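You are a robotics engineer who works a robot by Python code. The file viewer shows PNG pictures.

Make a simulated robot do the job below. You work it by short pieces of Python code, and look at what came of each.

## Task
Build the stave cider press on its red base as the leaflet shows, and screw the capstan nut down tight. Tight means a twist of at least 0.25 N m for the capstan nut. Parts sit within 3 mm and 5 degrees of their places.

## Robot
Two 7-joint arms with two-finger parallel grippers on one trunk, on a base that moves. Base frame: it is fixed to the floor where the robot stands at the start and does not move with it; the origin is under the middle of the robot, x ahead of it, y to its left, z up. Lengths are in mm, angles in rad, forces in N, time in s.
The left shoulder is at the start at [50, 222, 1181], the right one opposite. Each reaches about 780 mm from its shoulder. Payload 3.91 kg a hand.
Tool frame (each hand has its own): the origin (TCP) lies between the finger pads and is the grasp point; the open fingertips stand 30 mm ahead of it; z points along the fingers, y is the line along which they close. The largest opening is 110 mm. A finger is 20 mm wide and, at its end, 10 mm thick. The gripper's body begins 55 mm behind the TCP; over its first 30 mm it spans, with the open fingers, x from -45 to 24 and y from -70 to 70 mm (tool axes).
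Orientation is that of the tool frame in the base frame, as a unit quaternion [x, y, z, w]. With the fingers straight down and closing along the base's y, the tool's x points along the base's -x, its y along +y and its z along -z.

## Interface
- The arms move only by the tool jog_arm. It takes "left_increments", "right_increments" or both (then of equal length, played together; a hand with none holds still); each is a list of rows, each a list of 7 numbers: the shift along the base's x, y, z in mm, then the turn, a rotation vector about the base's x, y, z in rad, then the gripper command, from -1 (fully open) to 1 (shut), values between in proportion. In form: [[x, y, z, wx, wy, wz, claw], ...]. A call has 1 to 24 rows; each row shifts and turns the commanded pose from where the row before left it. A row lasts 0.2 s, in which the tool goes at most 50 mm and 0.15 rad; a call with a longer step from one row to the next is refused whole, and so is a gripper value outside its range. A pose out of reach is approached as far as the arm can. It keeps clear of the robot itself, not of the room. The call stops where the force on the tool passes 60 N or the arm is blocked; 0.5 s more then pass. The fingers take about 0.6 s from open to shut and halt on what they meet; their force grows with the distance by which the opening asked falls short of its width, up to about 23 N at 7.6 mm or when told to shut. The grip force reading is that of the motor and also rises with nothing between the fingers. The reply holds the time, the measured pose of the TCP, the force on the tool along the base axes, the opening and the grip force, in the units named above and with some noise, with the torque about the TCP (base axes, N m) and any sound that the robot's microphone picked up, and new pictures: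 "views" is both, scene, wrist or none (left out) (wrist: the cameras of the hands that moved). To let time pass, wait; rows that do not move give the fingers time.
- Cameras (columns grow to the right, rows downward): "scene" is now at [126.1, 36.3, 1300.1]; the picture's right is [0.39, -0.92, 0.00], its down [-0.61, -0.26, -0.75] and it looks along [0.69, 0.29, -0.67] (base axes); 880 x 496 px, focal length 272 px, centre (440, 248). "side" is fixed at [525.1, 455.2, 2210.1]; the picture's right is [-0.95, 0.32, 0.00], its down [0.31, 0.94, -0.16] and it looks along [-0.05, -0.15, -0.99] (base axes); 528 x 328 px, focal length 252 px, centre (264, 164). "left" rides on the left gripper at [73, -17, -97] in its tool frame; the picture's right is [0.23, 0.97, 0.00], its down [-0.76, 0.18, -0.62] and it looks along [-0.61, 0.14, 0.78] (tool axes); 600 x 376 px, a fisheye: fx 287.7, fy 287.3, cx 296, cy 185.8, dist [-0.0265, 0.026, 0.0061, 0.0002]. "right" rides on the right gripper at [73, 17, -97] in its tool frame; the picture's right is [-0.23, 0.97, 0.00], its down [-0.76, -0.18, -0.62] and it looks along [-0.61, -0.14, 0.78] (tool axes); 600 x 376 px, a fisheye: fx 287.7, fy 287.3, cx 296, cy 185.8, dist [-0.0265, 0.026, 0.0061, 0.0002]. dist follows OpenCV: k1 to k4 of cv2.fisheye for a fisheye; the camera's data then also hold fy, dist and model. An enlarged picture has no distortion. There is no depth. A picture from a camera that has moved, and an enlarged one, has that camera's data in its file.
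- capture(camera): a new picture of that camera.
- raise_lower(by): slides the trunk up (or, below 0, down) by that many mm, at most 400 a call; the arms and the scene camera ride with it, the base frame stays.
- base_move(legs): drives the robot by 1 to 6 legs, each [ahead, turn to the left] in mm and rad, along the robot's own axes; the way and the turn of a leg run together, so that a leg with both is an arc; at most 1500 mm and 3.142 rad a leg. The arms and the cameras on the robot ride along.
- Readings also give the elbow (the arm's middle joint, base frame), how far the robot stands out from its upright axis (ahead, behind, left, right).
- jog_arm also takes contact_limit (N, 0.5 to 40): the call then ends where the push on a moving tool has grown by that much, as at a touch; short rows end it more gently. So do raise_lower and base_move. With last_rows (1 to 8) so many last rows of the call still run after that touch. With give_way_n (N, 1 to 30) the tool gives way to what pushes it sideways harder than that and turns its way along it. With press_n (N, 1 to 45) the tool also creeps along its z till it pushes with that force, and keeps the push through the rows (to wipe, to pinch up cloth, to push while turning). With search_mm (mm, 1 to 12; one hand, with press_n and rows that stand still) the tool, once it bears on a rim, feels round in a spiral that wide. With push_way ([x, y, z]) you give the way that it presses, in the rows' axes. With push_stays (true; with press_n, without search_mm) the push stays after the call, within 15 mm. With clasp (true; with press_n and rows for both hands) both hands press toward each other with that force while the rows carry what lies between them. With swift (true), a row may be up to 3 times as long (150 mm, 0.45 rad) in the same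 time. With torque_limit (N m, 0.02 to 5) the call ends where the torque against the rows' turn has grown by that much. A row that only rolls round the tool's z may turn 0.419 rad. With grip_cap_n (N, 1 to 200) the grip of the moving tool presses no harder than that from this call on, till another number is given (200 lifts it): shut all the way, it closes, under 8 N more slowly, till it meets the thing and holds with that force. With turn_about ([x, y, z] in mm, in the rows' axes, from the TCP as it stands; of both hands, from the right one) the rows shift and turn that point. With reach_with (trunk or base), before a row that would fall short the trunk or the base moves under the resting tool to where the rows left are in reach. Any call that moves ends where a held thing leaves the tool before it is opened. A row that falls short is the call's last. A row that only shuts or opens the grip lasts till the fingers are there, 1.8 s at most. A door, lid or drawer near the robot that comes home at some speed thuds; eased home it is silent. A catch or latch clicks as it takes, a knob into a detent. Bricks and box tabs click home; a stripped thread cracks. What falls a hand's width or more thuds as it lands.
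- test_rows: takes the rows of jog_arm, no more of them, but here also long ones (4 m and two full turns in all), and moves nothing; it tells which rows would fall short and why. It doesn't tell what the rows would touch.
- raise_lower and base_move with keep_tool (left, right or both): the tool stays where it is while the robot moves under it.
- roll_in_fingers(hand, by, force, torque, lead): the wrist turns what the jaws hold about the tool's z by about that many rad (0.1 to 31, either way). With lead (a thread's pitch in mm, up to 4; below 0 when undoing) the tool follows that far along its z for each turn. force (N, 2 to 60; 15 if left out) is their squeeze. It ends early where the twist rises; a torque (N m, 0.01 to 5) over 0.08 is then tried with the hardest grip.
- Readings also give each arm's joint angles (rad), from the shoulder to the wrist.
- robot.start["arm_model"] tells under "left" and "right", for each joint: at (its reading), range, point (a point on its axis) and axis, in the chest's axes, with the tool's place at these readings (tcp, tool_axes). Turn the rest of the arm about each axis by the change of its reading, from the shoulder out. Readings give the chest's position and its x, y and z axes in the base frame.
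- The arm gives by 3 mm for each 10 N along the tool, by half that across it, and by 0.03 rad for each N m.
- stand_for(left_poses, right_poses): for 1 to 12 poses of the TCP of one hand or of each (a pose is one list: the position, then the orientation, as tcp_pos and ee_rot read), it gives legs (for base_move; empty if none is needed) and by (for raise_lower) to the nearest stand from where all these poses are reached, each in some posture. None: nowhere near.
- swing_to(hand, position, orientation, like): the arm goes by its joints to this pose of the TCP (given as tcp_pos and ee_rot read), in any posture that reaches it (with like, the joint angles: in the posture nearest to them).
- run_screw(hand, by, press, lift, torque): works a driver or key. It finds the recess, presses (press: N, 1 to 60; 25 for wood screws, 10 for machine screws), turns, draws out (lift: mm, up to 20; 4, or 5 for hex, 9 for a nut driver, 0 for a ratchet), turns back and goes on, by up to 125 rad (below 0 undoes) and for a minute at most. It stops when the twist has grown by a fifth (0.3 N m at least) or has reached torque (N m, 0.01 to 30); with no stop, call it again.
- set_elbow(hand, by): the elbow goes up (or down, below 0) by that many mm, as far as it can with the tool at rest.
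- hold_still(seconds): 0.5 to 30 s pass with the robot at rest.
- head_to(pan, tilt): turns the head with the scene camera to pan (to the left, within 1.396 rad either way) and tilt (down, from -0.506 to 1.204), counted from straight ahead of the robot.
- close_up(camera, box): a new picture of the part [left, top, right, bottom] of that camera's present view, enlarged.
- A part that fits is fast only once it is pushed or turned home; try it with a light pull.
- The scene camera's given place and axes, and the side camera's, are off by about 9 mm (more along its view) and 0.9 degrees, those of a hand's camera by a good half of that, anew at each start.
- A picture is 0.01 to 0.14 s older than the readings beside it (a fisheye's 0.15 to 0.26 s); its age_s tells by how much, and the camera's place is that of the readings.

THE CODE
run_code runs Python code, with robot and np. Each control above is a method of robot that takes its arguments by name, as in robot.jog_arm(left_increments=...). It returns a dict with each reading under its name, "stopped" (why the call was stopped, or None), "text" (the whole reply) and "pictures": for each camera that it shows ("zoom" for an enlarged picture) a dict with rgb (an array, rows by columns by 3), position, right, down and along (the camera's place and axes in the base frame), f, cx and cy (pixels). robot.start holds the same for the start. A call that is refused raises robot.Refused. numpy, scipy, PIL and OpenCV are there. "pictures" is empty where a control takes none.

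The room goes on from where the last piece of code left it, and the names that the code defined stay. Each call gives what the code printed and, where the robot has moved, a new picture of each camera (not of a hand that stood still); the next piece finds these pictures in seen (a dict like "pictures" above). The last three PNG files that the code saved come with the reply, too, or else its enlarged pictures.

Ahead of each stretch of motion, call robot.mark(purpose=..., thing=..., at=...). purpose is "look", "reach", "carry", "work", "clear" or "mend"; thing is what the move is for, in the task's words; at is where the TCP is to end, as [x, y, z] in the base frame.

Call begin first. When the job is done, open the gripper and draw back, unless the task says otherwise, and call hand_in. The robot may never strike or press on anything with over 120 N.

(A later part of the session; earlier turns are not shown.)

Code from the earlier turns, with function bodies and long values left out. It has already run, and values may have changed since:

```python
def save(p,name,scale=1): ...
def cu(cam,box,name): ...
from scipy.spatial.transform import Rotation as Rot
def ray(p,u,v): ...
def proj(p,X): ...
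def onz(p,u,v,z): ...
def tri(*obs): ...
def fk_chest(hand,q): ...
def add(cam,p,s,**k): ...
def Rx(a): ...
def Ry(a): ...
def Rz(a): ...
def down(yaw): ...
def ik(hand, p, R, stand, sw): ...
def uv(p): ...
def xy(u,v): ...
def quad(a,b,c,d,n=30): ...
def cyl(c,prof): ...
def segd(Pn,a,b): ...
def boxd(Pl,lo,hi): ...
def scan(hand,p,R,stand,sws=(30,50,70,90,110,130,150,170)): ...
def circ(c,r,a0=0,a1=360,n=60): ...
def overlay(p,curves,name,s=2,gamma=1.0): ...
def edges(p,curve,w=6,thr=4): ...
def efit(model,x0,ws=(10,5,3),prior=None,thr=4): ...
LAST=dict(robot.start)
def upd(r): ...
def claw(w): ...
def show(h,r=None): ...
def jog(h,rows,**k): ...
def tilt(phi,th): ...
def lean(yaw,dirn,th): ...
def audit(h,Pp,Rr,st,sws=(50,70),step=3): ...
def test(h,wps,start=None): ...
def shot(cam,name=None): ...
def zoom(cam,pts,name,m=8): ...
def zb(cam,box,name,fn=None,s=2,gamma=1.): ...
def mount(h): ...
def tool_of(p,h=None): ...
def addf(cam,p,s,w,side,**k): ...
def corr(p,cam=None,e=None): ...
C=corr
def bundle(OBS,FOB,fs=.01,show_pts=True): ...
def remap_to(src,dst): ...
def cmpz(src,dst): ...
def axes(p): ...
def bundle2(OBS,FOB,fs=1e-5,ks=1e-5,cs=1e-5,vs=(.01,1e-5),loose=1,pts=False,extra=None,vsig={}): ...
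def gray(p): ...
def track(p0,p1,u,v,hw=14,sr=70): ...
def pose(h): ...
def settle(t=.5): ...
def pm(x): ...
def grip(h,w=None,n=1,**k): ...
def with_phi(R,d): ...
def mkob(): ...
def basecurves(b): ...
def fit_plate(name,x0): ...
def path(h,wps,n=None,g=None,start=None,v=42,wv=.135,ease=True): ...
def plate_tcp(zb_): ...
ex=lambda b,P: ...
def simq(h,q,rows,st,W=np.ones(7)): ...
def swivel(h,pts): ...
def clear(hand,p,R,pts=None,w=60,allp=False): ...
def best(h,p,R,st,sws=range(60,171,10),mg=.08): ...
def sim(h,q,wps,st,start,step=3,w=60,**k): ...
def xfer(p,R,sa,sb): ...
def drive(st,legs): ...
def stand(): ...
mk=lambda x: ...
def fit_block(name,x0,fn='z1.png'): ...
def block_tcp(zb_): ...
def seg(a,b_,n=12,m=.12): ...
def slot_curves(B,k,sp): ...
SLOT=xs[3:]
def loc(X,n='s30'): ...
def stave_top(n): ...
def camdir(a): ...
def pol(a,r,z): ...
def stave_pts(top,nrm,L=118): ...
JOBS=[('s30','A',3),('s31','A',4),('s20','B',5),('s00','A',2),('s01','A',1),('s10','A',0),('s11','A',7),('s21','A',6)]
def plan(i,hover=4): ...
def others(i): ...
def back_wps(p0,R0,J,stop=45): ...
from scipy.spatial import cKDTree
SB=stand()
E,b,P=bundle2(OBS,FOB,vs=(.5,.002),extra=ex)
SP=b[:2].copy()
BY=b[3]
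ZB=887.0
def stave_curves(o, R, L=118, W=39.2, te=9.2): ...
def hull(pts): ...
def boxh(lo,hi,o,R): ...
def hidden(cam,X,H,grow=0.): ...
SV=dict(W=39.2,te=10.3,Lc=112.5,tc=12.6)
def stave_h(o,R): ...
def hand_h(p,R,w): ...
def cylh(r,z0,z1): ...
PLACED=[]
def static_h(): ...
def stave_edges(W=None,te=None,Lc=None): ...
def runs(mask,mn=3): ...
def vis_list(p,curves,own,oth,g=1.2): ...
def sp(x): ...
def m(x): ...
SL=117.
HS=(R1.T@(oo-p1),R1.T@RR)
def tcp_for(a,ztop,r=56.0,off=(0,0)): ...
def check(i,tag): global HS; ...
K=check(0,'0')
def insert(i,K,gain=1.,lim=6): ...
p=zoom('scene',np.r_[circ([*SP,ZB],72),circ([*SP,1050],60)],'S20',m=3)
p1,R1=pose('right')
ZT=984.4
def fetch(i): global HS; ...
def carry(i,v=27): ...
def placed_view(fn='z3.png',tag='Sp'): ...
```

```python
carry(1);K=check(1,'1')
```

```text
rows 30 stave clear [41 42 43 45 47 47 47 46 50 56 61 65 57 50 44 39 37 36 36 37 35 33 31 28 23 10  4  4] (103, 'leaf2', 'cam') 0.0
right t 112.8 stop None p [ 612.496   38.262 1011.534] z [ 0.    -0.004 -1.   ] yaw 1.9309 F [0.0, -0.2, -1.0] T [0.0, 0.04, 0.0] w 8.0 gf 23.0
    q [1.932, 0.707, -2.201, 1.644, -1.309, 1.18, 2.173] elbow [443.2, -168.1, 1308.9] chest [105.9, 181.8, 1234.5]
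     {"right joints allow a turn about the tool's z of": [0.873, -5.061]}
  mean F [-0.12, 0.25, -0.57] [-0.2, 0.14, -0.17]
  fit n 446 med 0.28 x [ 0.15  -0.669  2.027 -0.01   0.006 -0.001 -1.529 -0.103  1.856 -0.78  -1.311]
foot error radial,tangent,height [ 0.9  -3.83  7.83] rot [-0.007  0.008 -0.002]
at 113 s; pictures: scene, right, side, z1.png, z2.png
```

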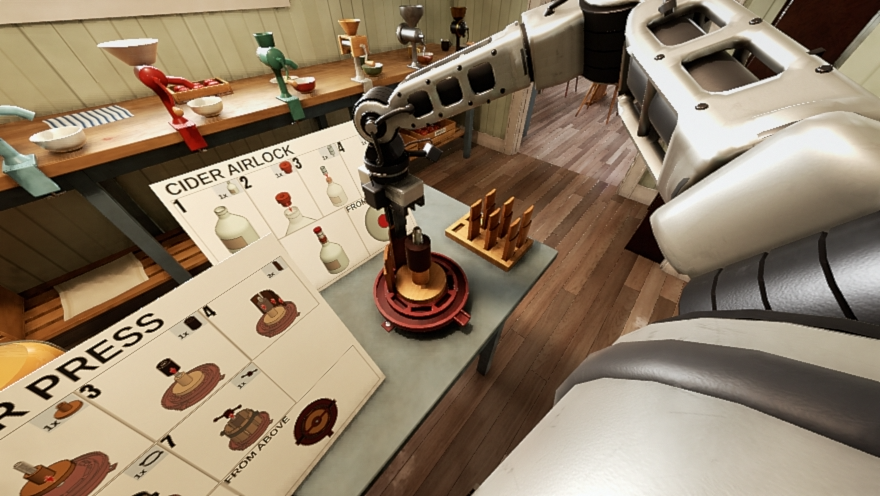

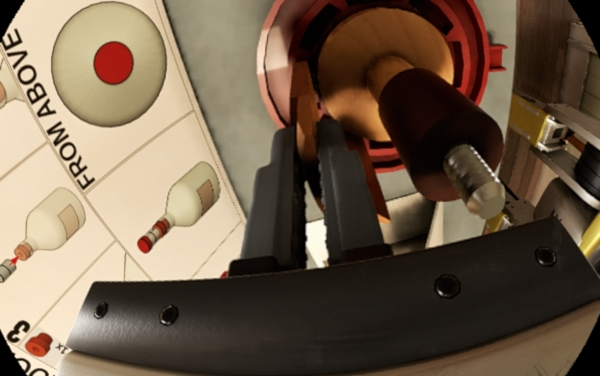

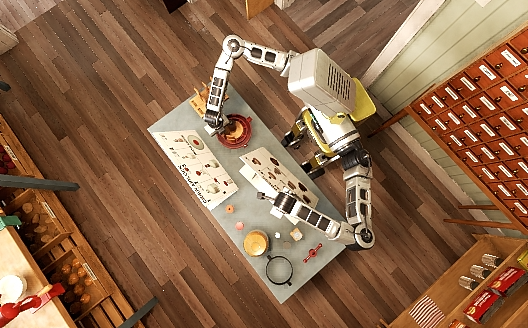

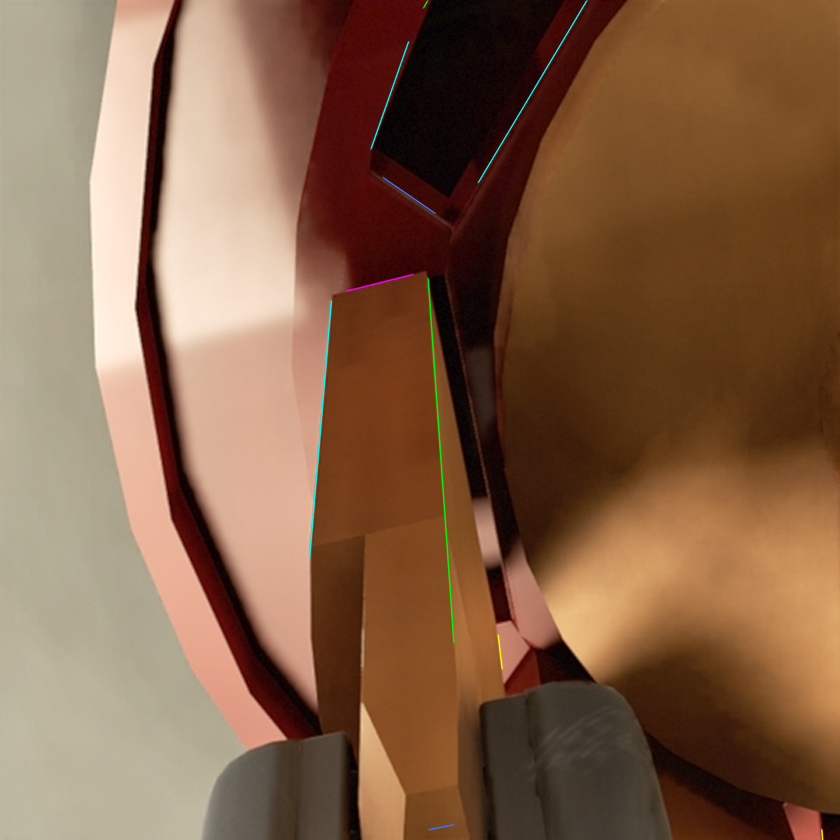

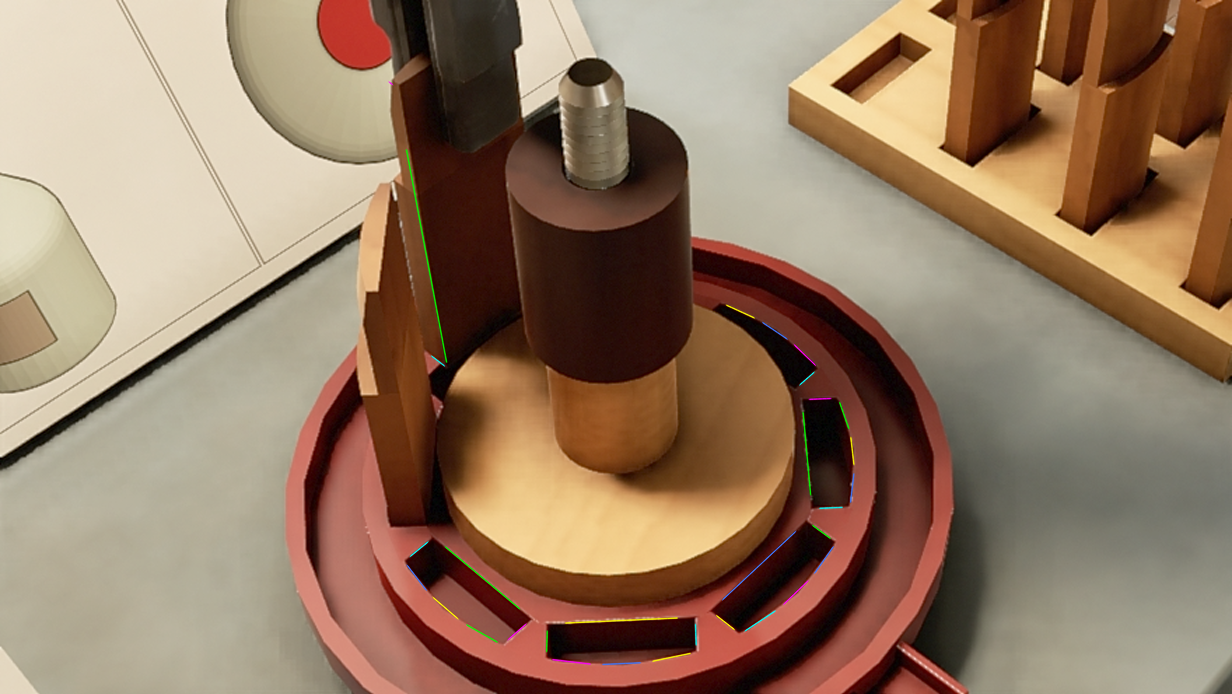

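```python
def check(i,tag):
    global HS
    J=plan(i);a=J['a'];k=J['k'];p1,R1=pose('right');o=p1+R1@HS[0];Rn=R1@HS[1];s=-1 if JOBS[i][1]=='A' else 1
    foot=np.concatenate(slot_curves([*SP,ZB,BY],k,SLOT))
    vh=C(zoom('right',np.r_[circ([*SP,ZB],70),np.concatenate(stave_curves(o,Rn))],'Rh'+tag,m=6));vf=C(zoom('right',foot,'Rf'+tag,m=38))
    vs=C(zoom('scene',np.r_[circ([*SP,ZB],72),np.concatenate(stave_curves(o,Rn))],'Ss'+tag,m=3))
    def spx(x): return o+Rn@x[:3],Rn@Rot.from_rotvec(x[3:6]).as_matrix()
    W,te,Lc=SV['W'],SV['te'],SV['Lc'];tope=seg([0,s*W/2,0],[2.8,s*W/2,0],16,.25);bote=seg([0,s*W/2,-Lc],[te,s*W/2,-Lc],16,.2)
    def m0(y):
        oo,RR=spx(np.array([0,y[0],0,y[1],0,0]));return [(vf,oo+c@RR.T) for c in (tope,bote)]
    y=efit(lambda y:m0([y[0],0])[:1],[0.],ws=(28,6),thr=.8);o=o+Rn@[0,y[0],0]
    views=[vh,vf,vs];hh=hand_h(p1,R1,8);sh=stave_h(o,Rn);st=static_h()
    VL=[vis_list(p,[o+c@Rn.T for c in stave_edges()],sh,hh+st+[boxh([-200,-200,-50],[200,200,-1],np.r_[SP,ZB],np.eye(3))],.5) for p in views]
    sc_=[c for kk in range(8) for c in slot_curves([*SP,ZB,BY],kk,SLOT)];SVL=[vis_list(p,sc_,[],hh+sh+st,1.5) for p in views]
    def m(x):
        oo,RR=spx(x);E_=stave_edges();out=[(vf,oo+tope@RR.T)]
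        for n,p in enumerate(views):
            d=x[8:11] if n==2 else 0
            out+=[(p,oo+E_[j][r]@RR.T+d) for j,r in VL[n]]+[(p,sc_[j][r]+[x[6],x[7],x[11]]+d) for j,r in SVL[n]]
        return out
    x=efit(m,np.zeros(12),ws=(9,5,2.5),thr=.8,prior=lambda x:np.tile(np.r_[x[0]/.2,x[1]/1,x[2]/.15,x[3]/.02,x[4]/.006,x[5]/.003,x[6:8]/1,x[8:11]/1.,x[11]/.5]/4,16))
    oo,RR=spx(x);HS=(R1.T@(oo-p1),R1.T@RR);bot=oo-SL*RR[:,2];tg=pol(a,56.0,ZB)+[x[6],x[7],x[11]]
    e=Rz(a).T@(bot-tg);rv=Rz(a).T@Rot.from_matrix(RR@Rz(a).T).as_rotvec()
    print('foot error radial,tangent,height',e.round(2),'rot',rv.round(4))
    overlay(vf,[c for p,c in m(x) if p is vf],'z1.png',1.4,.7);overlay(vs,[c for p,c in m(x) if p is vs],'z2.png',1.4,.7)
    return dict(d=tg-bot,bot=bot,rv=-Rz(a)@rv,p=p1)
HS=(np.array([-2.868,4.27,1.829]),Ry(-.008)@np.array([[0,-1,0],[-1,0,0],[0,0,-1.]]))
K=check(1,'1')
```

```text
fit n 16 med 0.02 x [-1.786]
  fit n 808 med 0.27 x [ 0.016  0.121 -0.159  0.003  0.004 -0.002 -1.654  0.301  1.609 -0.925  0.82  -1.448]
foot error radial,tangent,height [ 0.97 -3.6   7.08] rot [ 0.007  0.006 -0.003]
at 113 s; pictures: z1.png, z2.png
```

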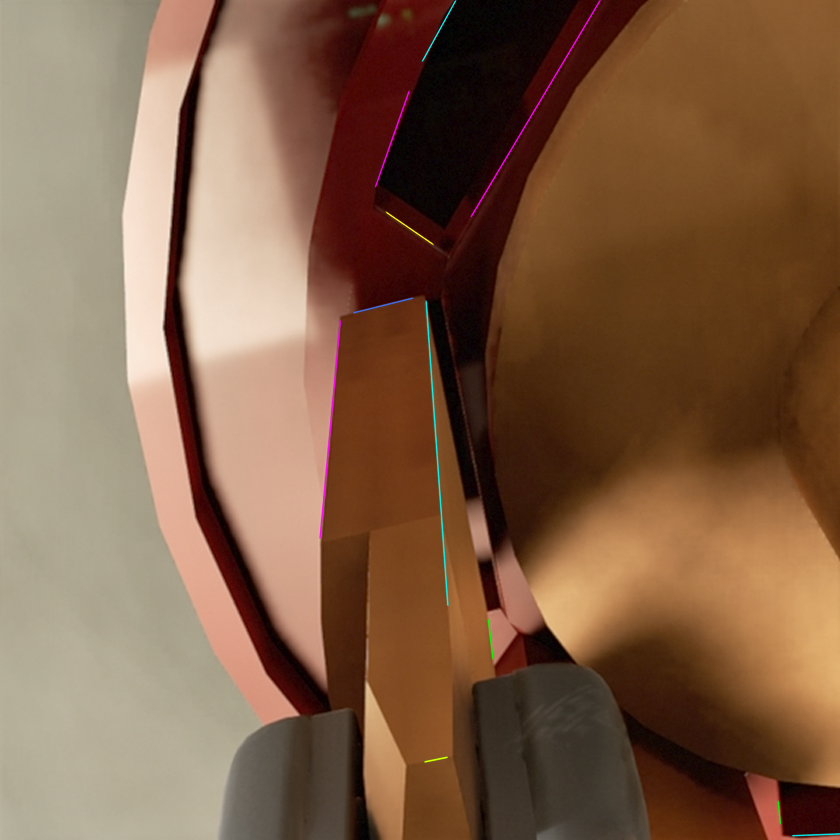

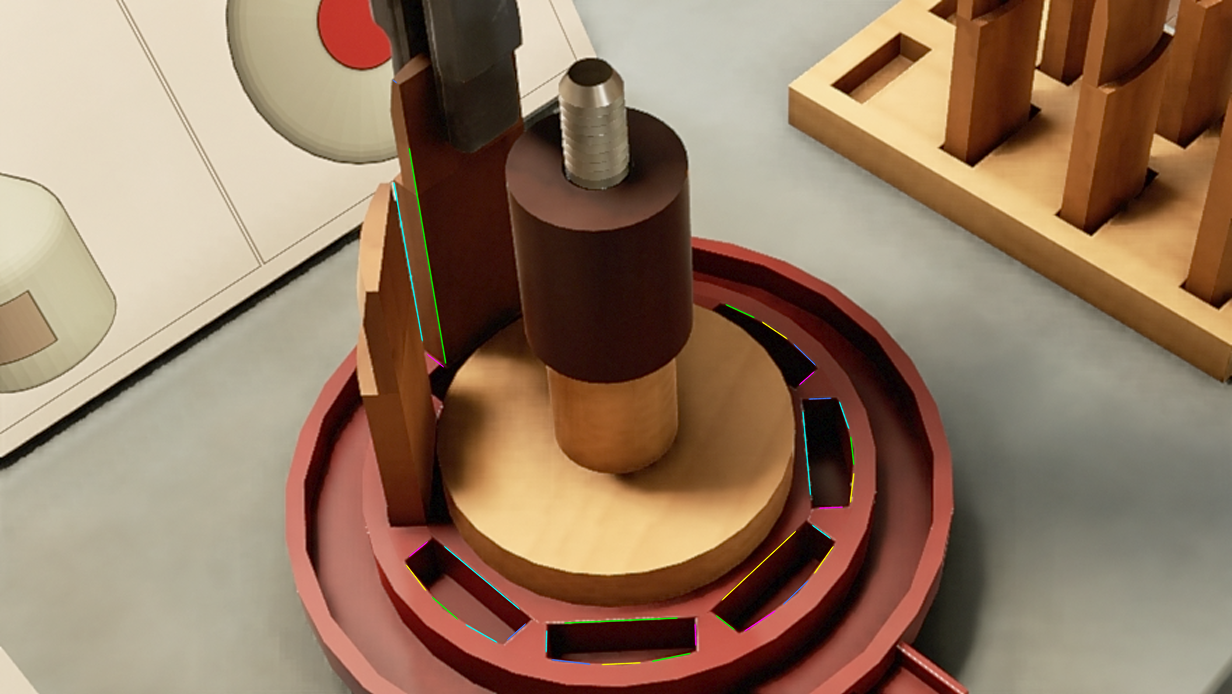

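```python
def insert(i,K,gain=1.,lim=6):
    d=K['d']*gain;h=-K['d'][2];rv=K['rv']*(np.linalg.norm(K['rv'])>.012);dd=d-np.cross(rv,K['bot']-K['p'])
    tot=K['bot'][2]+SL-(ZT-2.2);rest=np.array([2,2.5,3,3.5,3.5,2.5,2,1.2,1,1]);rest*=(tot-h)/rest.sum()
    rows=[[dd[0]*.7,dd[1]*.7,-1,*rv,1],[dd[0]*.3,dd[1]*.3,-(h-1)/2,0,0,0,1],[0,0,-(h-1)/2,0,0,0,1]]+[[0,0,-s,0,0,0,1] for s in rest]
    r=jog('right',rows,contact_limit=lim)
    p1,R1=pose('right');o=p1+R1@HS[0];bot=o-SL*(R1@HS[1])[:,2];a=plan(i)['a']
    print('top z',o[2].round(1),'foot',(Rz(a).T@(bot-pol(a,56,ZB))).round(2));return o[2]
zt=insert(1,K)
p=zoom('scene',np.r_[circ([*SP,ZB],72),circ([*SP,1030],60)],'S20',m=3);overlay(p,[],'z2.png',1.4,.7)
```

```text
right t 116.7 stop stopped in row 13 (right hand): the force on the tool changed by as much as was asked; the commanded pose now lies on the row's line, as far along as the tool got p [611.161  40.647 986.539] z [ 0.002 -0.005 -1.   ] yaw 1.9325 F [0.1, -1.0, 0.9] T [0.0, -0.03, 0.03] w 8.0 gf 23.4
    q [1.845, 0.71, -2.157, 1.641, -1.381, 1.164, 2.206] elbow [449.3, -170.7, 1285.6] chest [105.8, 181.8, 1234.5]
     {"right joints allow a turn about the tool's z of": [0.873, -5.236], 'stopped in row 13 (right hand)': "the force on the tool changed by as much as was asked; the commanded pose now lies on the row's line, as far along as the tool got"}
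top z 984.5 foot [ -0.56  -0.37 -19.47]
at 117 s; pictures: scene, right, side, z2.png
```

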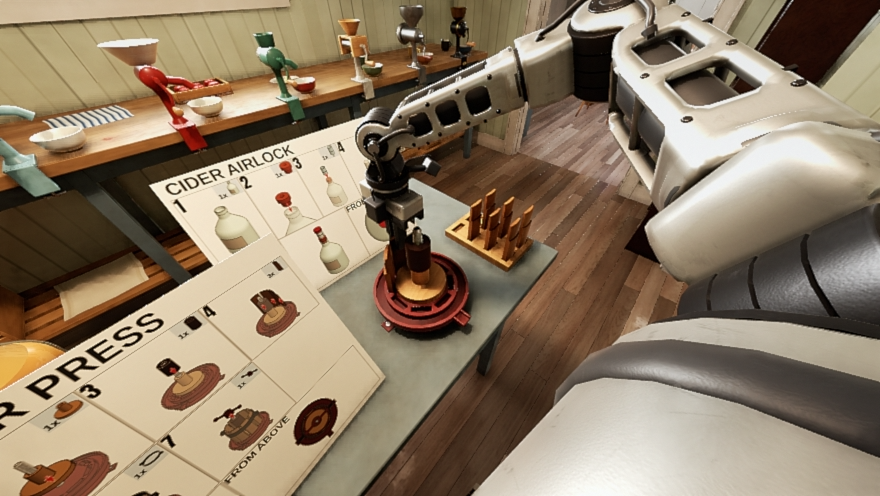

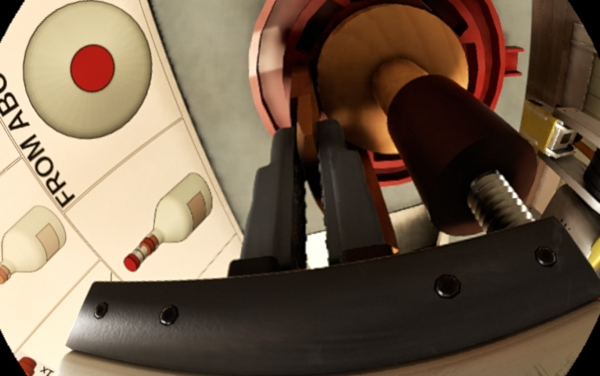

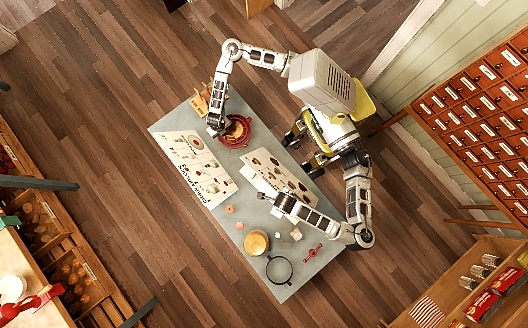

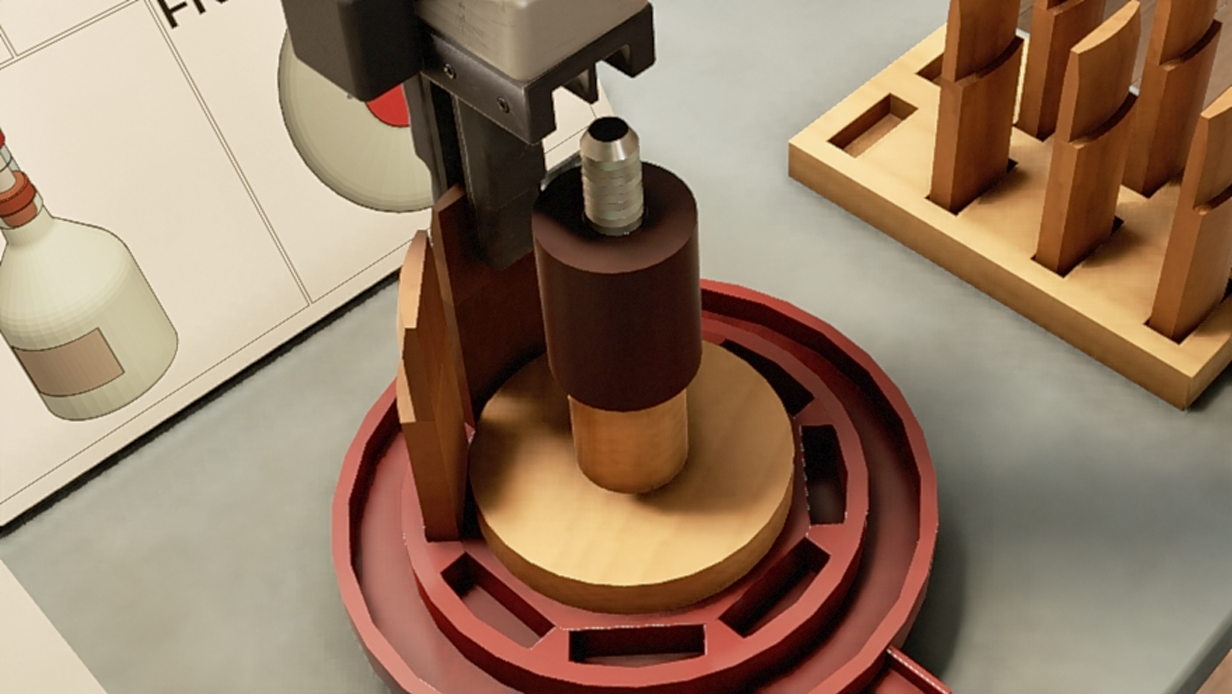

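```python
OFF=np.array([-1.5,.2])
def tcp_for(a,ztop,r=56.0):
    R=Rz(a)@HS[1].T;return pol(a,r,ztop)+[OFF[0],OFF[1],0]-R@HS[0],R
def inhand(i):
    global HS
    p1,R1=pose('right');o=p1+R1@HS[0];Rn=R1@HS[1];s=-1 if JOBS[i][1]=='A' else 1
    tope=seg([0,s*SV['W']/2,0],[2.8,s*SV['W']/2,0],16,.25);vf=C(zoom('right',o+tope@Rn.T,'Rin',m=65))
    y=efit(lambda y:[(vf,o+(tope+[0,y[0],0])@Rn.T)],[0.],ws=(30,6),thr=.8)
    if abs(y[0])<3: HS=(HS[0]+HS[1]@[0,y[0],0],HS[1])
fetch(2);inhand(2);placed_view();carry(2);K=check(2,'2')
```

```text
right t 117.2 stop None p [611.049  40.533 986.43 ] z [ 0.002 -0.005 -1.   ] yaw 1.9324 F [0.3, -0.3, 0.4] T [0.01, 0.01, 0.02] w 25.8 gf 0.1
    q [1.845, 0.71, -2.157, 1.642, -1.381, 1.164, 2.206] elbow [449.3, -170.7, 1285.6] chest [105.9, 181.8, 1234.5]
     {'left_mean force': [-0.03, -0.05, -0.12], 'right_mean force': [0.01, -0.46, 0.1], "right joints allow a turn about the tool's z of": [0.873, -5.236]}
rows 13 finger clear [ 9  9  9 10 17 39 65 87 59 44 32 21 21 21] (126, 'leaf2', 'fing') 0.0
right t 120.2 stop None p [ 650.63  -172.588  964.964] z [-0.001 -0.002 -1.   ] yaw 1.9406 F [0.8, 0.4, 0.4] T [0.0, 0.02, 0.01] w 25.8 gf 0.1
    q [1.772, 1.047, -2.164, 1.312, -1.356, 1.197, 1.56] elbow [395.5, -248.1, 1257.2] chest [105.9, 181.8, 1234.8]
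     {"right joints allow a turn about the tool's z of": [1.396, -4.538]}
grasp error [1.2 1.2 0.2]
right t 120.8 stop None p [ 650.528 -172.485  966.166] z [-0.002 -0.002 -1.   ] yaw 1.9401 F [0.6, 0.0, -0.7] T [0.02, -0.01, 0.03] w 7.7 gf 22.9
    q [1.773, 1.047, -2.164, 1.314, -1.356, 1.199, 1.56] elbow [395.5, -248.1, 1257.2] chest [105.9, 181.8, 1234.8]
     {'left_mean force': [-0.06, -0.02, -0.16], 'right_mean force': [0.02, -0.05, -0.1], "right joints allow a turn about the tool's z of": [1.396, -4.538]}
HS [-0.526 -4.27   3.509]
  fit n 16 med 0.0 x [0.022]
rows 25 stave clear [21 25 35 43 51 52 46 41 38 35 34 33 32 32 31 31 30 29 26 21  8  7  7] (123, 'leaf2', 'cam') 0.0
right t 126.6 stop None p [ 608.505   -3.029 1013.282] z [-0.003  0.003 -1.   ] yaw -1.9963 F [0.0, 0.0, -0.9] T [0.0, 0.0, 0.02] w 7.7 gf 23.2
    q [1.798, 0.885, -1.99, 1.686, -1.449, 1.318, -0.225] elbow [422.5, -210.7, 1274.7] chest [107.1, 182.3, 1236.2]
     {"right joints allow a turn about the tool's z of": [3.142, -2.793]}
  mean F [-0.01, 0.02, -0.12] [0.11, 0.15, -0.43]
  fit n 16 med 0.18 x [-0.013]
  fit n 615 med 0.28 x [-0.37  -0.084 -0.17  -0.001 -0.001  0.002 -0.389 -2.402  0.662  1.621 -0.344 -0.743]
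foot error radial,tangent,height [-2.02  1.15  6.38] rot [-0.002  0.003  0.001]
at 127 s; pictures: scene, right, side, z3.png, z1.png, z2.png
```

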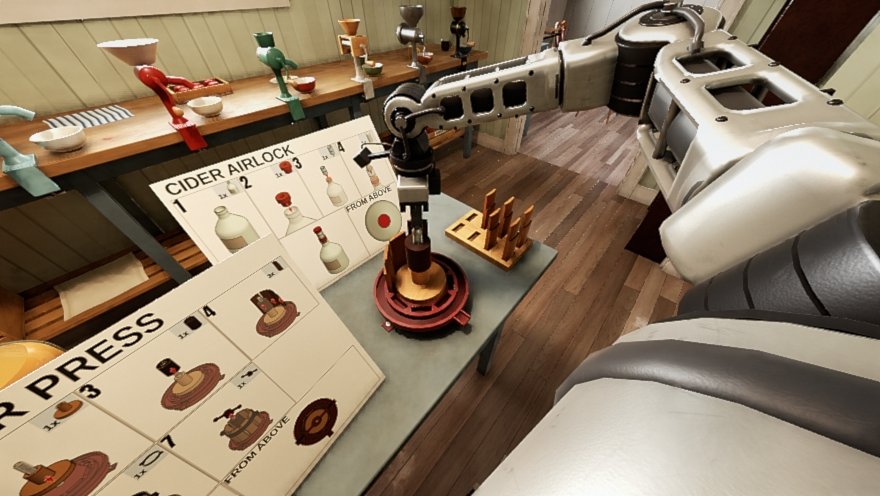

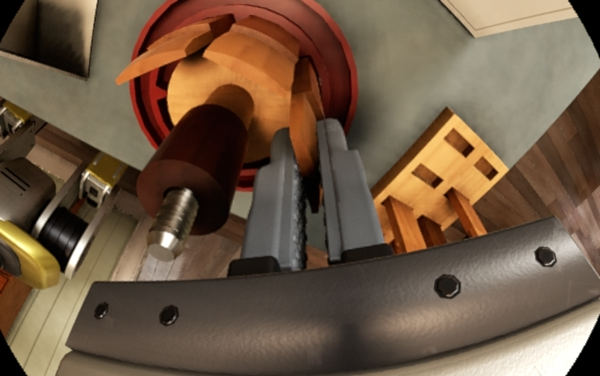

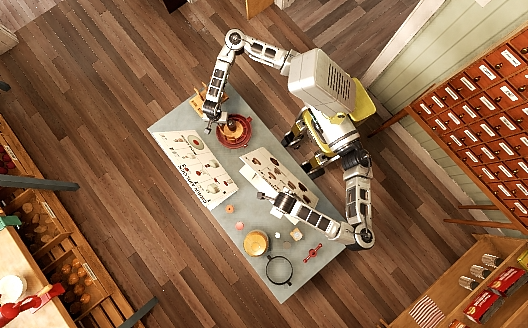

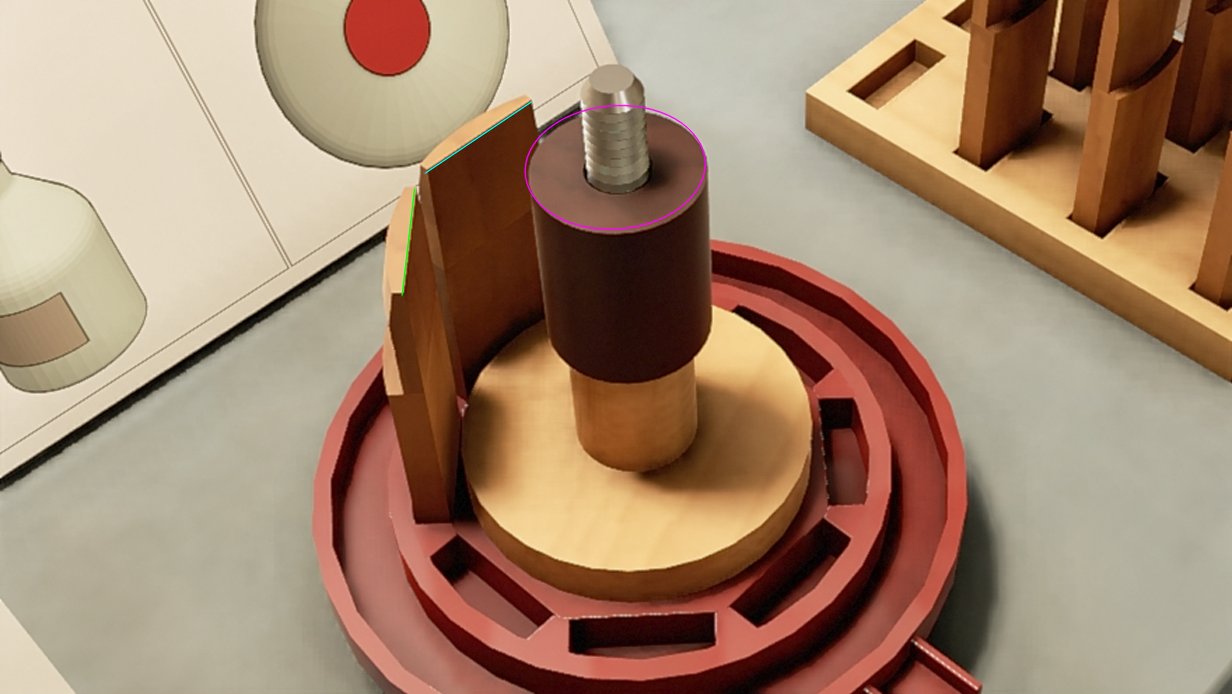

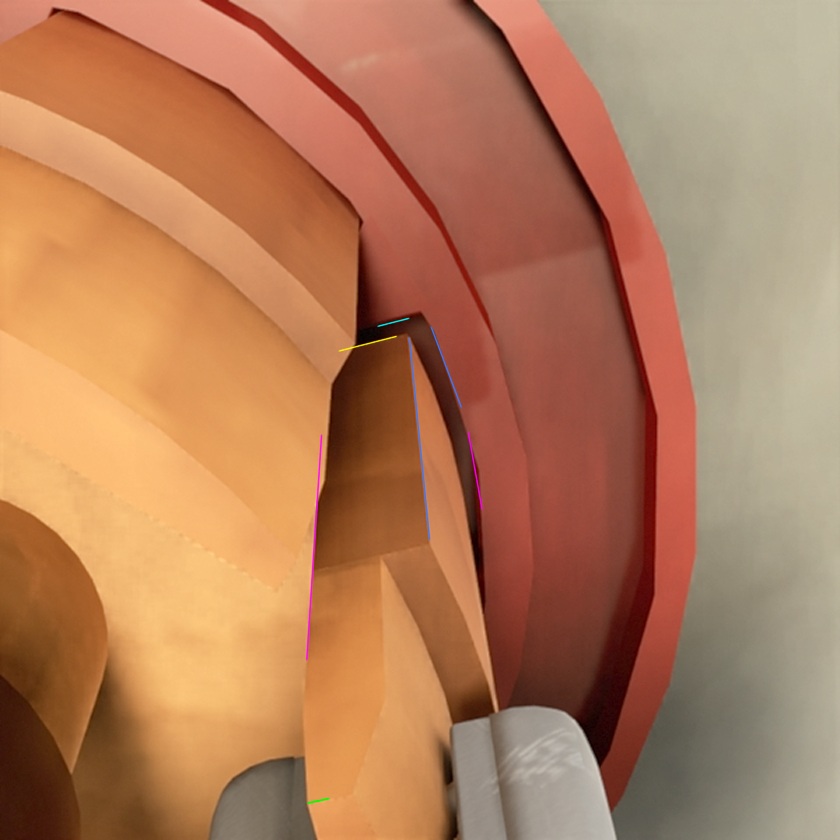

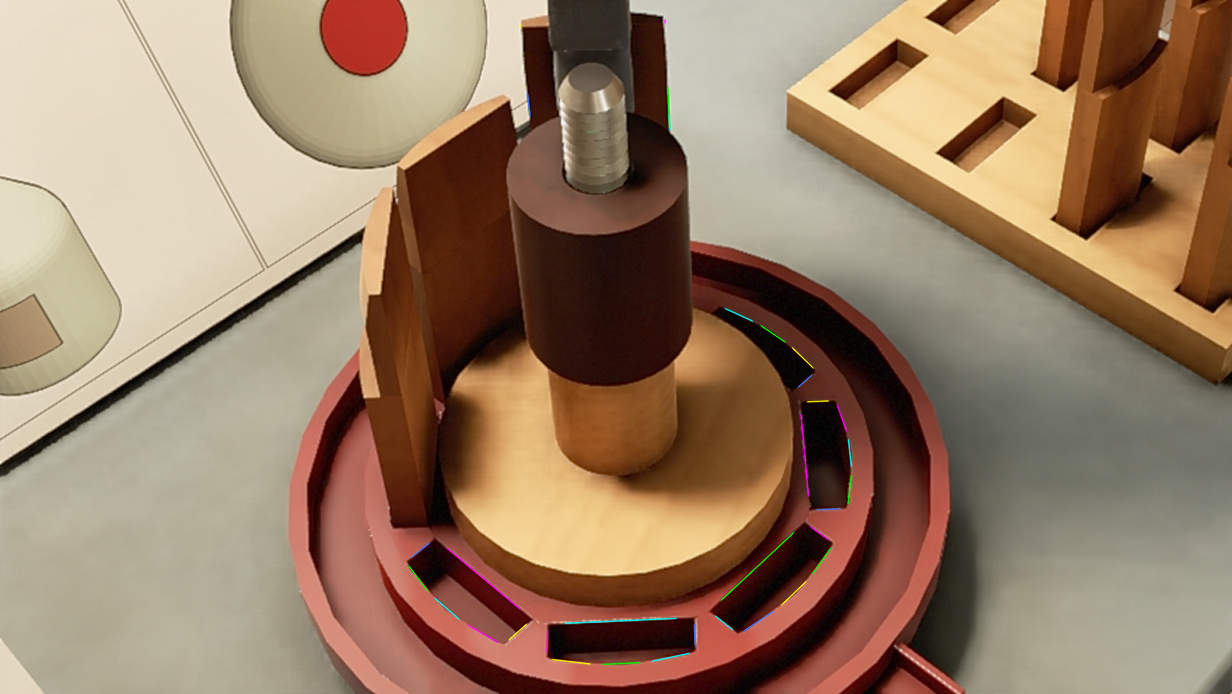

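```python
zt=insert(2,K)
p=zoom('scene',np.r_[circ([*SP,ZB],72),circ([*SP,1030],60)],'S20',m=3);overlay(p,[],'z2.png',1.2,.7)
```

```text
right t 130.0 stop None p [609.6    -3.668 988.442] z [-0.003  0.002 -1.   ] yaw -1.9994 F [-1.6, 0.4, 4.1] T [-0.07, 0.02, 0.0] w 7.7 gf 22.9
    q [1.744, 0.876, -2.0, 1.66, -1.478, 1.271, -0.234] elbow [425.1, -209.4, 1261.1] chest [106.8, 181.6, 1235.3]
     {"right joints allow a turn about the tool's z of": [3.142, -2.618]}
top z 984.8 foot [ -0.07  -0.93 -19.22]
at 130 s; pictures: scene, right, side, z2.png
```

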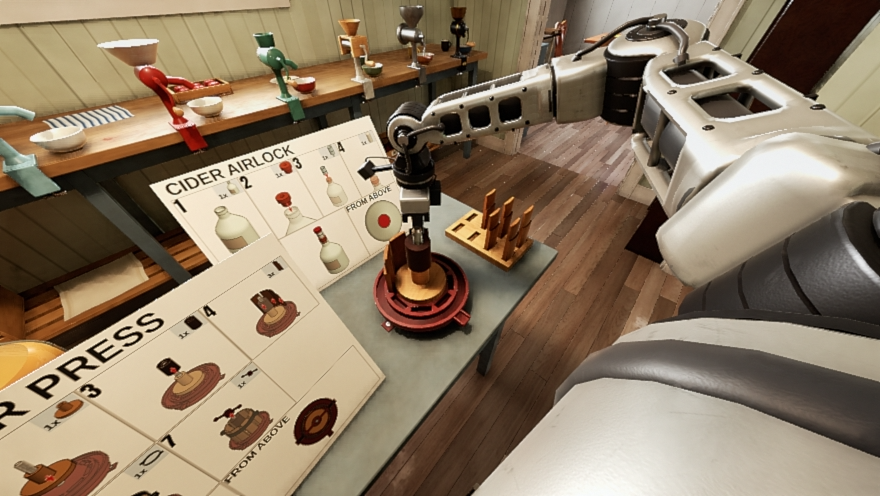

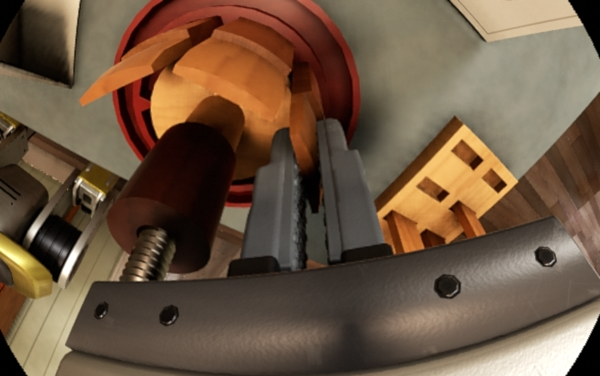

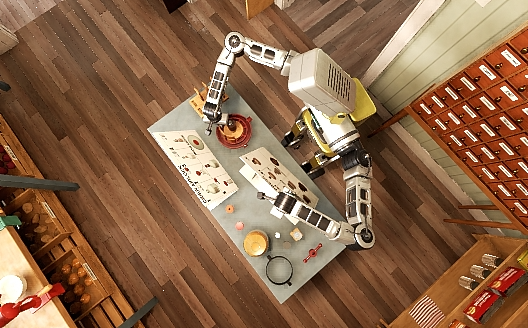

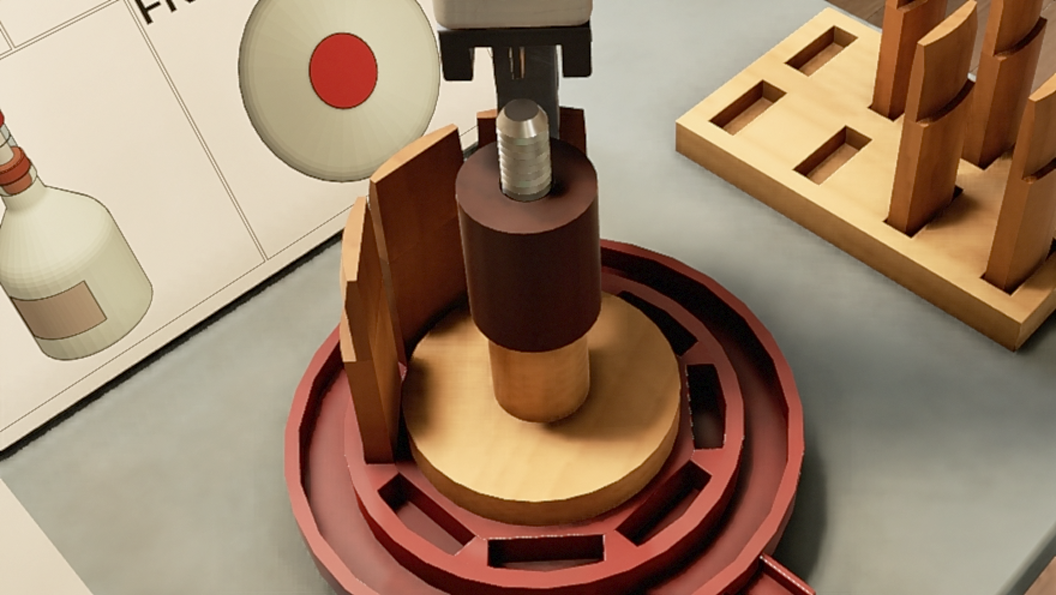

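```python
OFF=np.array([-1.,-1.])
fetch(3);inhand(3);placed_view();carry(3);K=check(3,'3')
```

```text
right t 131.0 stop None p [609.458  -3.854 988.405] z [-0.003  0.002 -1.   ] yaw -1.9993 F [-1.0, 0.5, 0.4] T [0.0, 0.01, 0.02] w 25.8 gf 0.1
    q [1.745, 0.878, -2.0, 1.665, -1.48, 1.271, -0.232] elbow [426.7, -208.6, 1264.9] chest [107.3, 181.5, 1235.2]
     {'left_mean force': [0.26, -0.37, -0.34], 'right_mean force': [-0.24, -0.06, 0.35], "right joints allow a turn about the tool's z of": [3.142, -2.618]}
rows 13 finger clear [11 11 11 11 23 51 70 68 49 40 31 19 19 19] (136, 'leaf2', 'cam') 0.0
right t 134.0 stop None p [ 554.002 -208.746  963.465] z [ 0.     0.004 -1.   ] yaw -1.2082 F [-0.5, -0.1, 0.3] T [-0.01, -0.03, -0.02] w 25.8 gf 0.1
    q [1.7, 1.438, -1.99, 1.709, -1.59, 1.279, -1.501] elbow [296.6, -309.1, 1232.4] chest [107.3, 181.5, 1235.2]
     {"right joints allow a turn about the tool's z of": [4.363, -1.396]}
grasp error [0.3 0.5 1.8]
right t 134.7 stop None p [ 555.763 -207.714  963.934] z [ 0.001  0.004 -1.   ] yaw -1.2071 F [0.3, -0.2, 0.3] T [0.01, 0.01, 0.0] w 8.2 gf 22.4
    q [1.703, 1.44, -1.986, 1.712, -1.59, 1.286, -1.499] elbow [296.6, -309.1, 1232.4] chest [107.3, 181.5, 1235.2]
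     {"right joints allow a turn about the tool's z of": [4.363, -1.396]}
HS [0.004 4.27  1.207]
  fit n 16 med 0.0 x [0.456]
rows 25 stave clear [21 25 34 47 51 60 45 36 35 36 36 36 35 34 35 34 34 33 29 21  9  4  4] (58, 'leaf', 'body') 0.0
right t 140.5 stop None p [ 530.774   77.554 1007.968] z [ 0.005  0.004 -1.   ] yaw -2.7746 F [0.3, 0.6, -1.0] T [-0.03, -0.02, 0.02] w 8.2 gf 23.4
    q [1.782, 0.785, -1.953, 1.974, -1.525, 1.297, 0.951] elbow [442.1, -188.2, 1273.8] chest [105.9, 183.4, 1234.5]
     {"right joints allow a turn about the tool's z of": [2.094, -3.84]}
  mean F [0.14, 0.22, 0.26] [0.09, 0.15, -0.54]
  fit n 16 med 0.25 x [0.046]
  fit n 591 med 0.26 x [-0.166 -0.17   0.338  0.002  0.003  0.005 -0.617 -0.209  0.928 -0.602  1.077 -2.272]
foot error radial,tangent,height [0.28 1.4  5.52] rot [-0.002  0.001  0.01 ]
at 141 s; pictures: scene, right, side, z3.png, z1.png, z2.png
```

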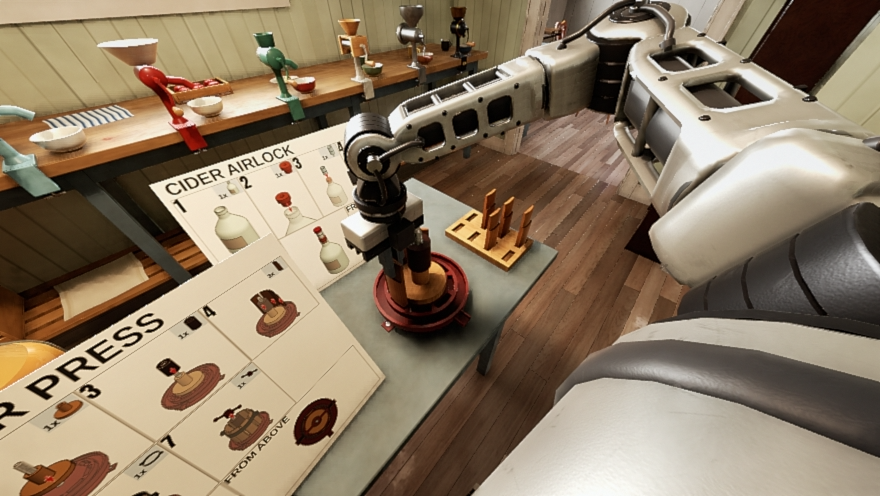

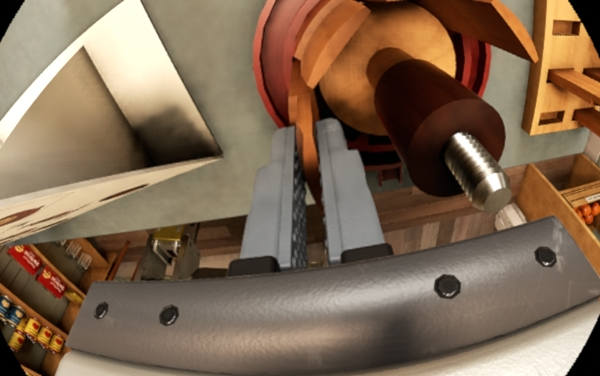

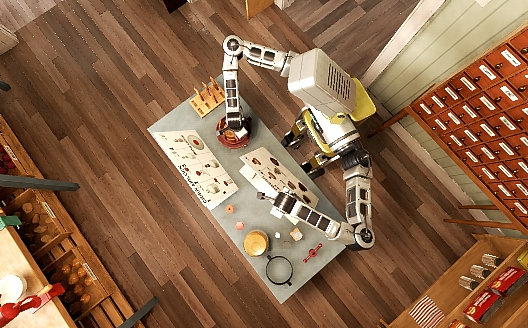

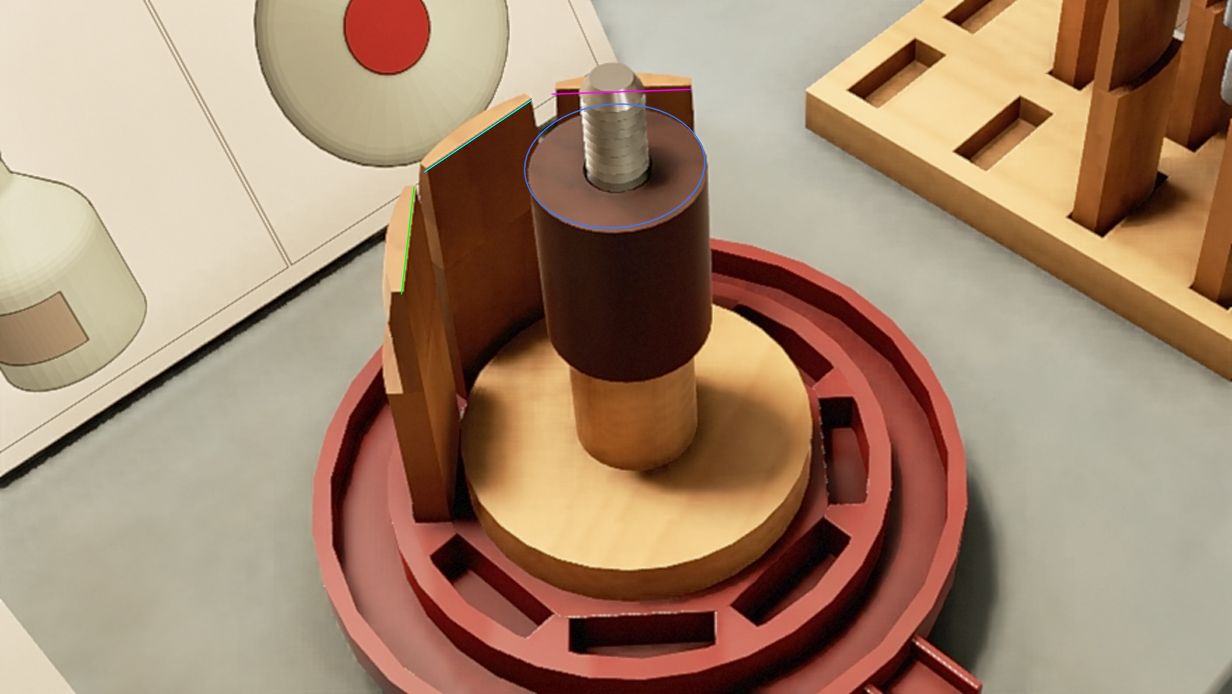

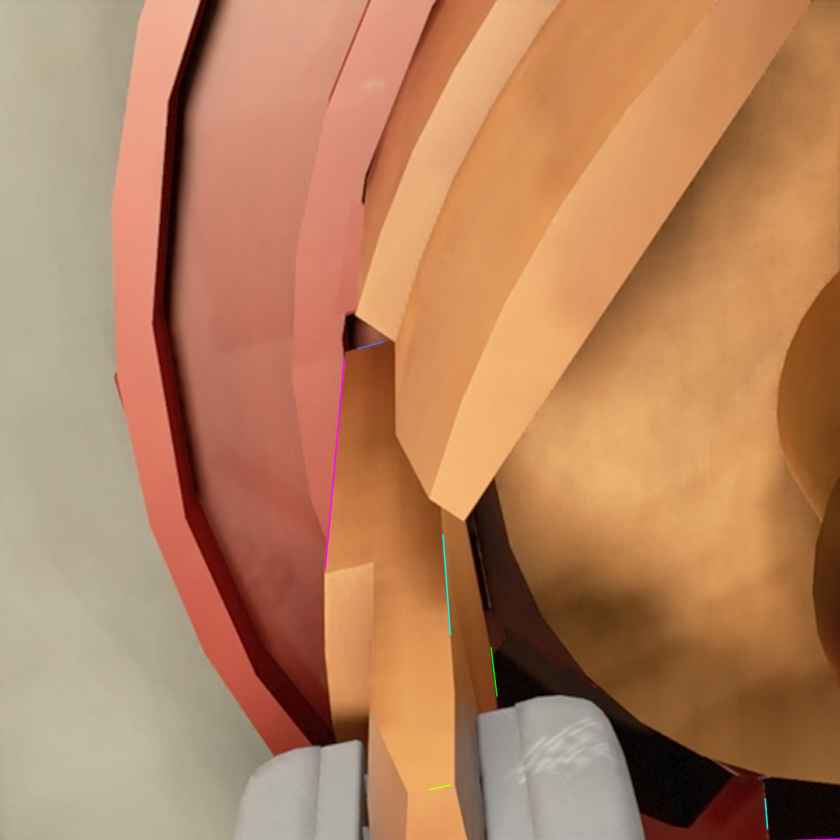

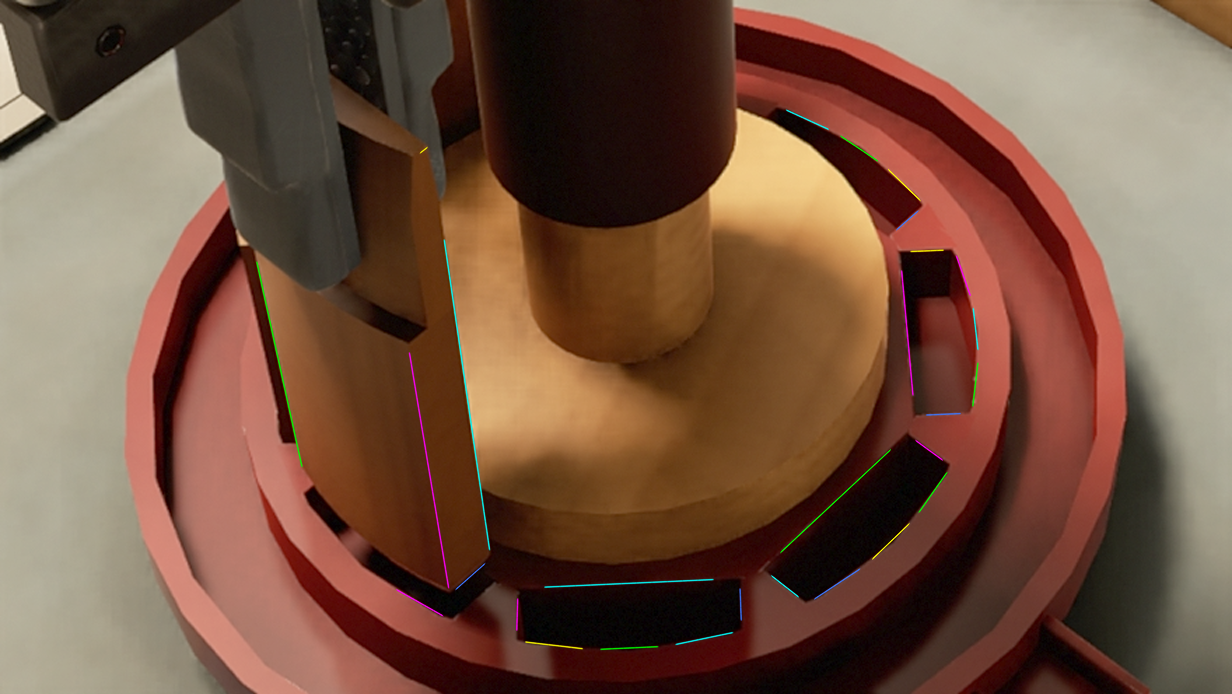

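```python
zt=insert(3,K)
assert 982.5<zt<986.3
fetch(4);inhand(4);placed_view();carry(4);K=check(4,'4')
```

```text
right t 143.9 stop None p [532.155  76.968 985.602] z [ 0.005  0.002 -1.   ] yaw -2.7741 F [-0.2, 0.2, 0.9] T [-0.02, 0.05, 0.0] w 8.2 gf 23.0
    q [1.745, 0.768, -1.991, 1.951, -1.567, 1.244, 0.955] elbow [444.4, -185.6, 1266.8] chest [105.8, 183.4, 1234.9]
     {"right joints allow a turn about the tool's z of": [1.92, -3.84]}
top z 984.7 foot [ -0.97   1.11 -19.27]
right t 144.5 stop None p [530.789  77.038 984.808] z [ 0.003  0.001 -1.   ] yaw -2.7761 F [-0.2, -0.3, -0.6] T [-0.02, 0.03, -0.01] w 25.9 gf 0.1
    q [1.744, 0.768, -1.993, 1.951, -1.569, 1.243, 0.955] elbow [445.9, -184.0, 1265.7] chest [105.9, 183.4, 1234.8]
     {'left_mean force': [-0.16, -0.04, 0.18], 'right_mean force': [0.09, 0.35, 0.48], "right joints allow a turn about the tool's z of": [1.92, -3.84]}
rows 19 finger clear [  9   9   9   9  15  22  23  23  35  60  88 100  89  79  64  47  30  19  19  19] (52, 'leaf', 'body') 0.0
right t 148.7 stop None p [ 577.007 -264.242  965.755] z [-0.002 -0.005 -1.   ] yaw -1.2058 F [-0.1, 0.7, -0.7] T [0.01, 0.0, -0.01] w 25.9 gf 0.0
    q [1.696, 1.414, -1.979, 1.482, -1.527, 1.293, -1.71] elbow [305.5, -305.3, 1232.7] chest [105.7, 181.8, 1234.6]
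     {"right joints allow a turn about the tool's z of": [4.712, -1.222]}
grasp error [-1.3 -0.1 -0.5]
right t 149.3 stop None p [ 576.771 -264.459  965.764] z [-0.002 -0.005 -1.   ] yaw -1.2059 F [-0.1, -0.9, 0.0] T [0.0, 0.02, -0.03] w 7.8 gf 23.5
    q [1.696, 1.414, -1.979, 1.482, -1.527, 1.293, -1.712] elbow [305.5, -305.3, 1232.7] chest [105.6, 181.8, 1234.6]
     {'left_mean force': [-0.03, -0.32, -0.14], 'right_mean force': [0.03, 0.02, 0.11], "right joints allow a turn about the tool's z of": [4.712, -1.222]}
HS [0.516 4.27  3.026]
  fit n 16 med 0.0 x [0.623]
rows 21 stave clear [40 41 43 46 49 51 55 65 53 41 36 36 36 32 28 23 10  4  4] (70, 'leaf', 'cam') 0.0
right t 153.9 stop None p [ 498.099   45.738 1010.433] z [-0.001  0.    -1.   ] yaw -1.9959 F [-0.5, 0.3, -1.1] T [0.02, 0.01, -0.05] w 7.8 gf 23.2
    q [1.777, 0.93, -1.943, 2.131, -1.574, 1.332, 0.197] elbow [414.5, -222.3, 1270.3] chest [105.8, 181.5, 1236.9]
     {"right joints allow a turn about the tool's z of": [2.793, -3.142]}
  mean F [0.34, -0.01, -0.43] [0.18, 0.25, -0.17]
  fit n 16 med 0.25 x [0.023]
  fit n 529 med 0.21 x [ 0.03  -0.011  0.055  0.002  0.003  0.     0.126  0.14  -0.786 -0.465  1.331 -0.959]
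foot error radial,tangent,height [-0.13 -0.89  4.75] rot [-0.006  0.002 -0.001]
at 154 s; pictures: scene, right, side, z3.png, z1.png, z2.png
```

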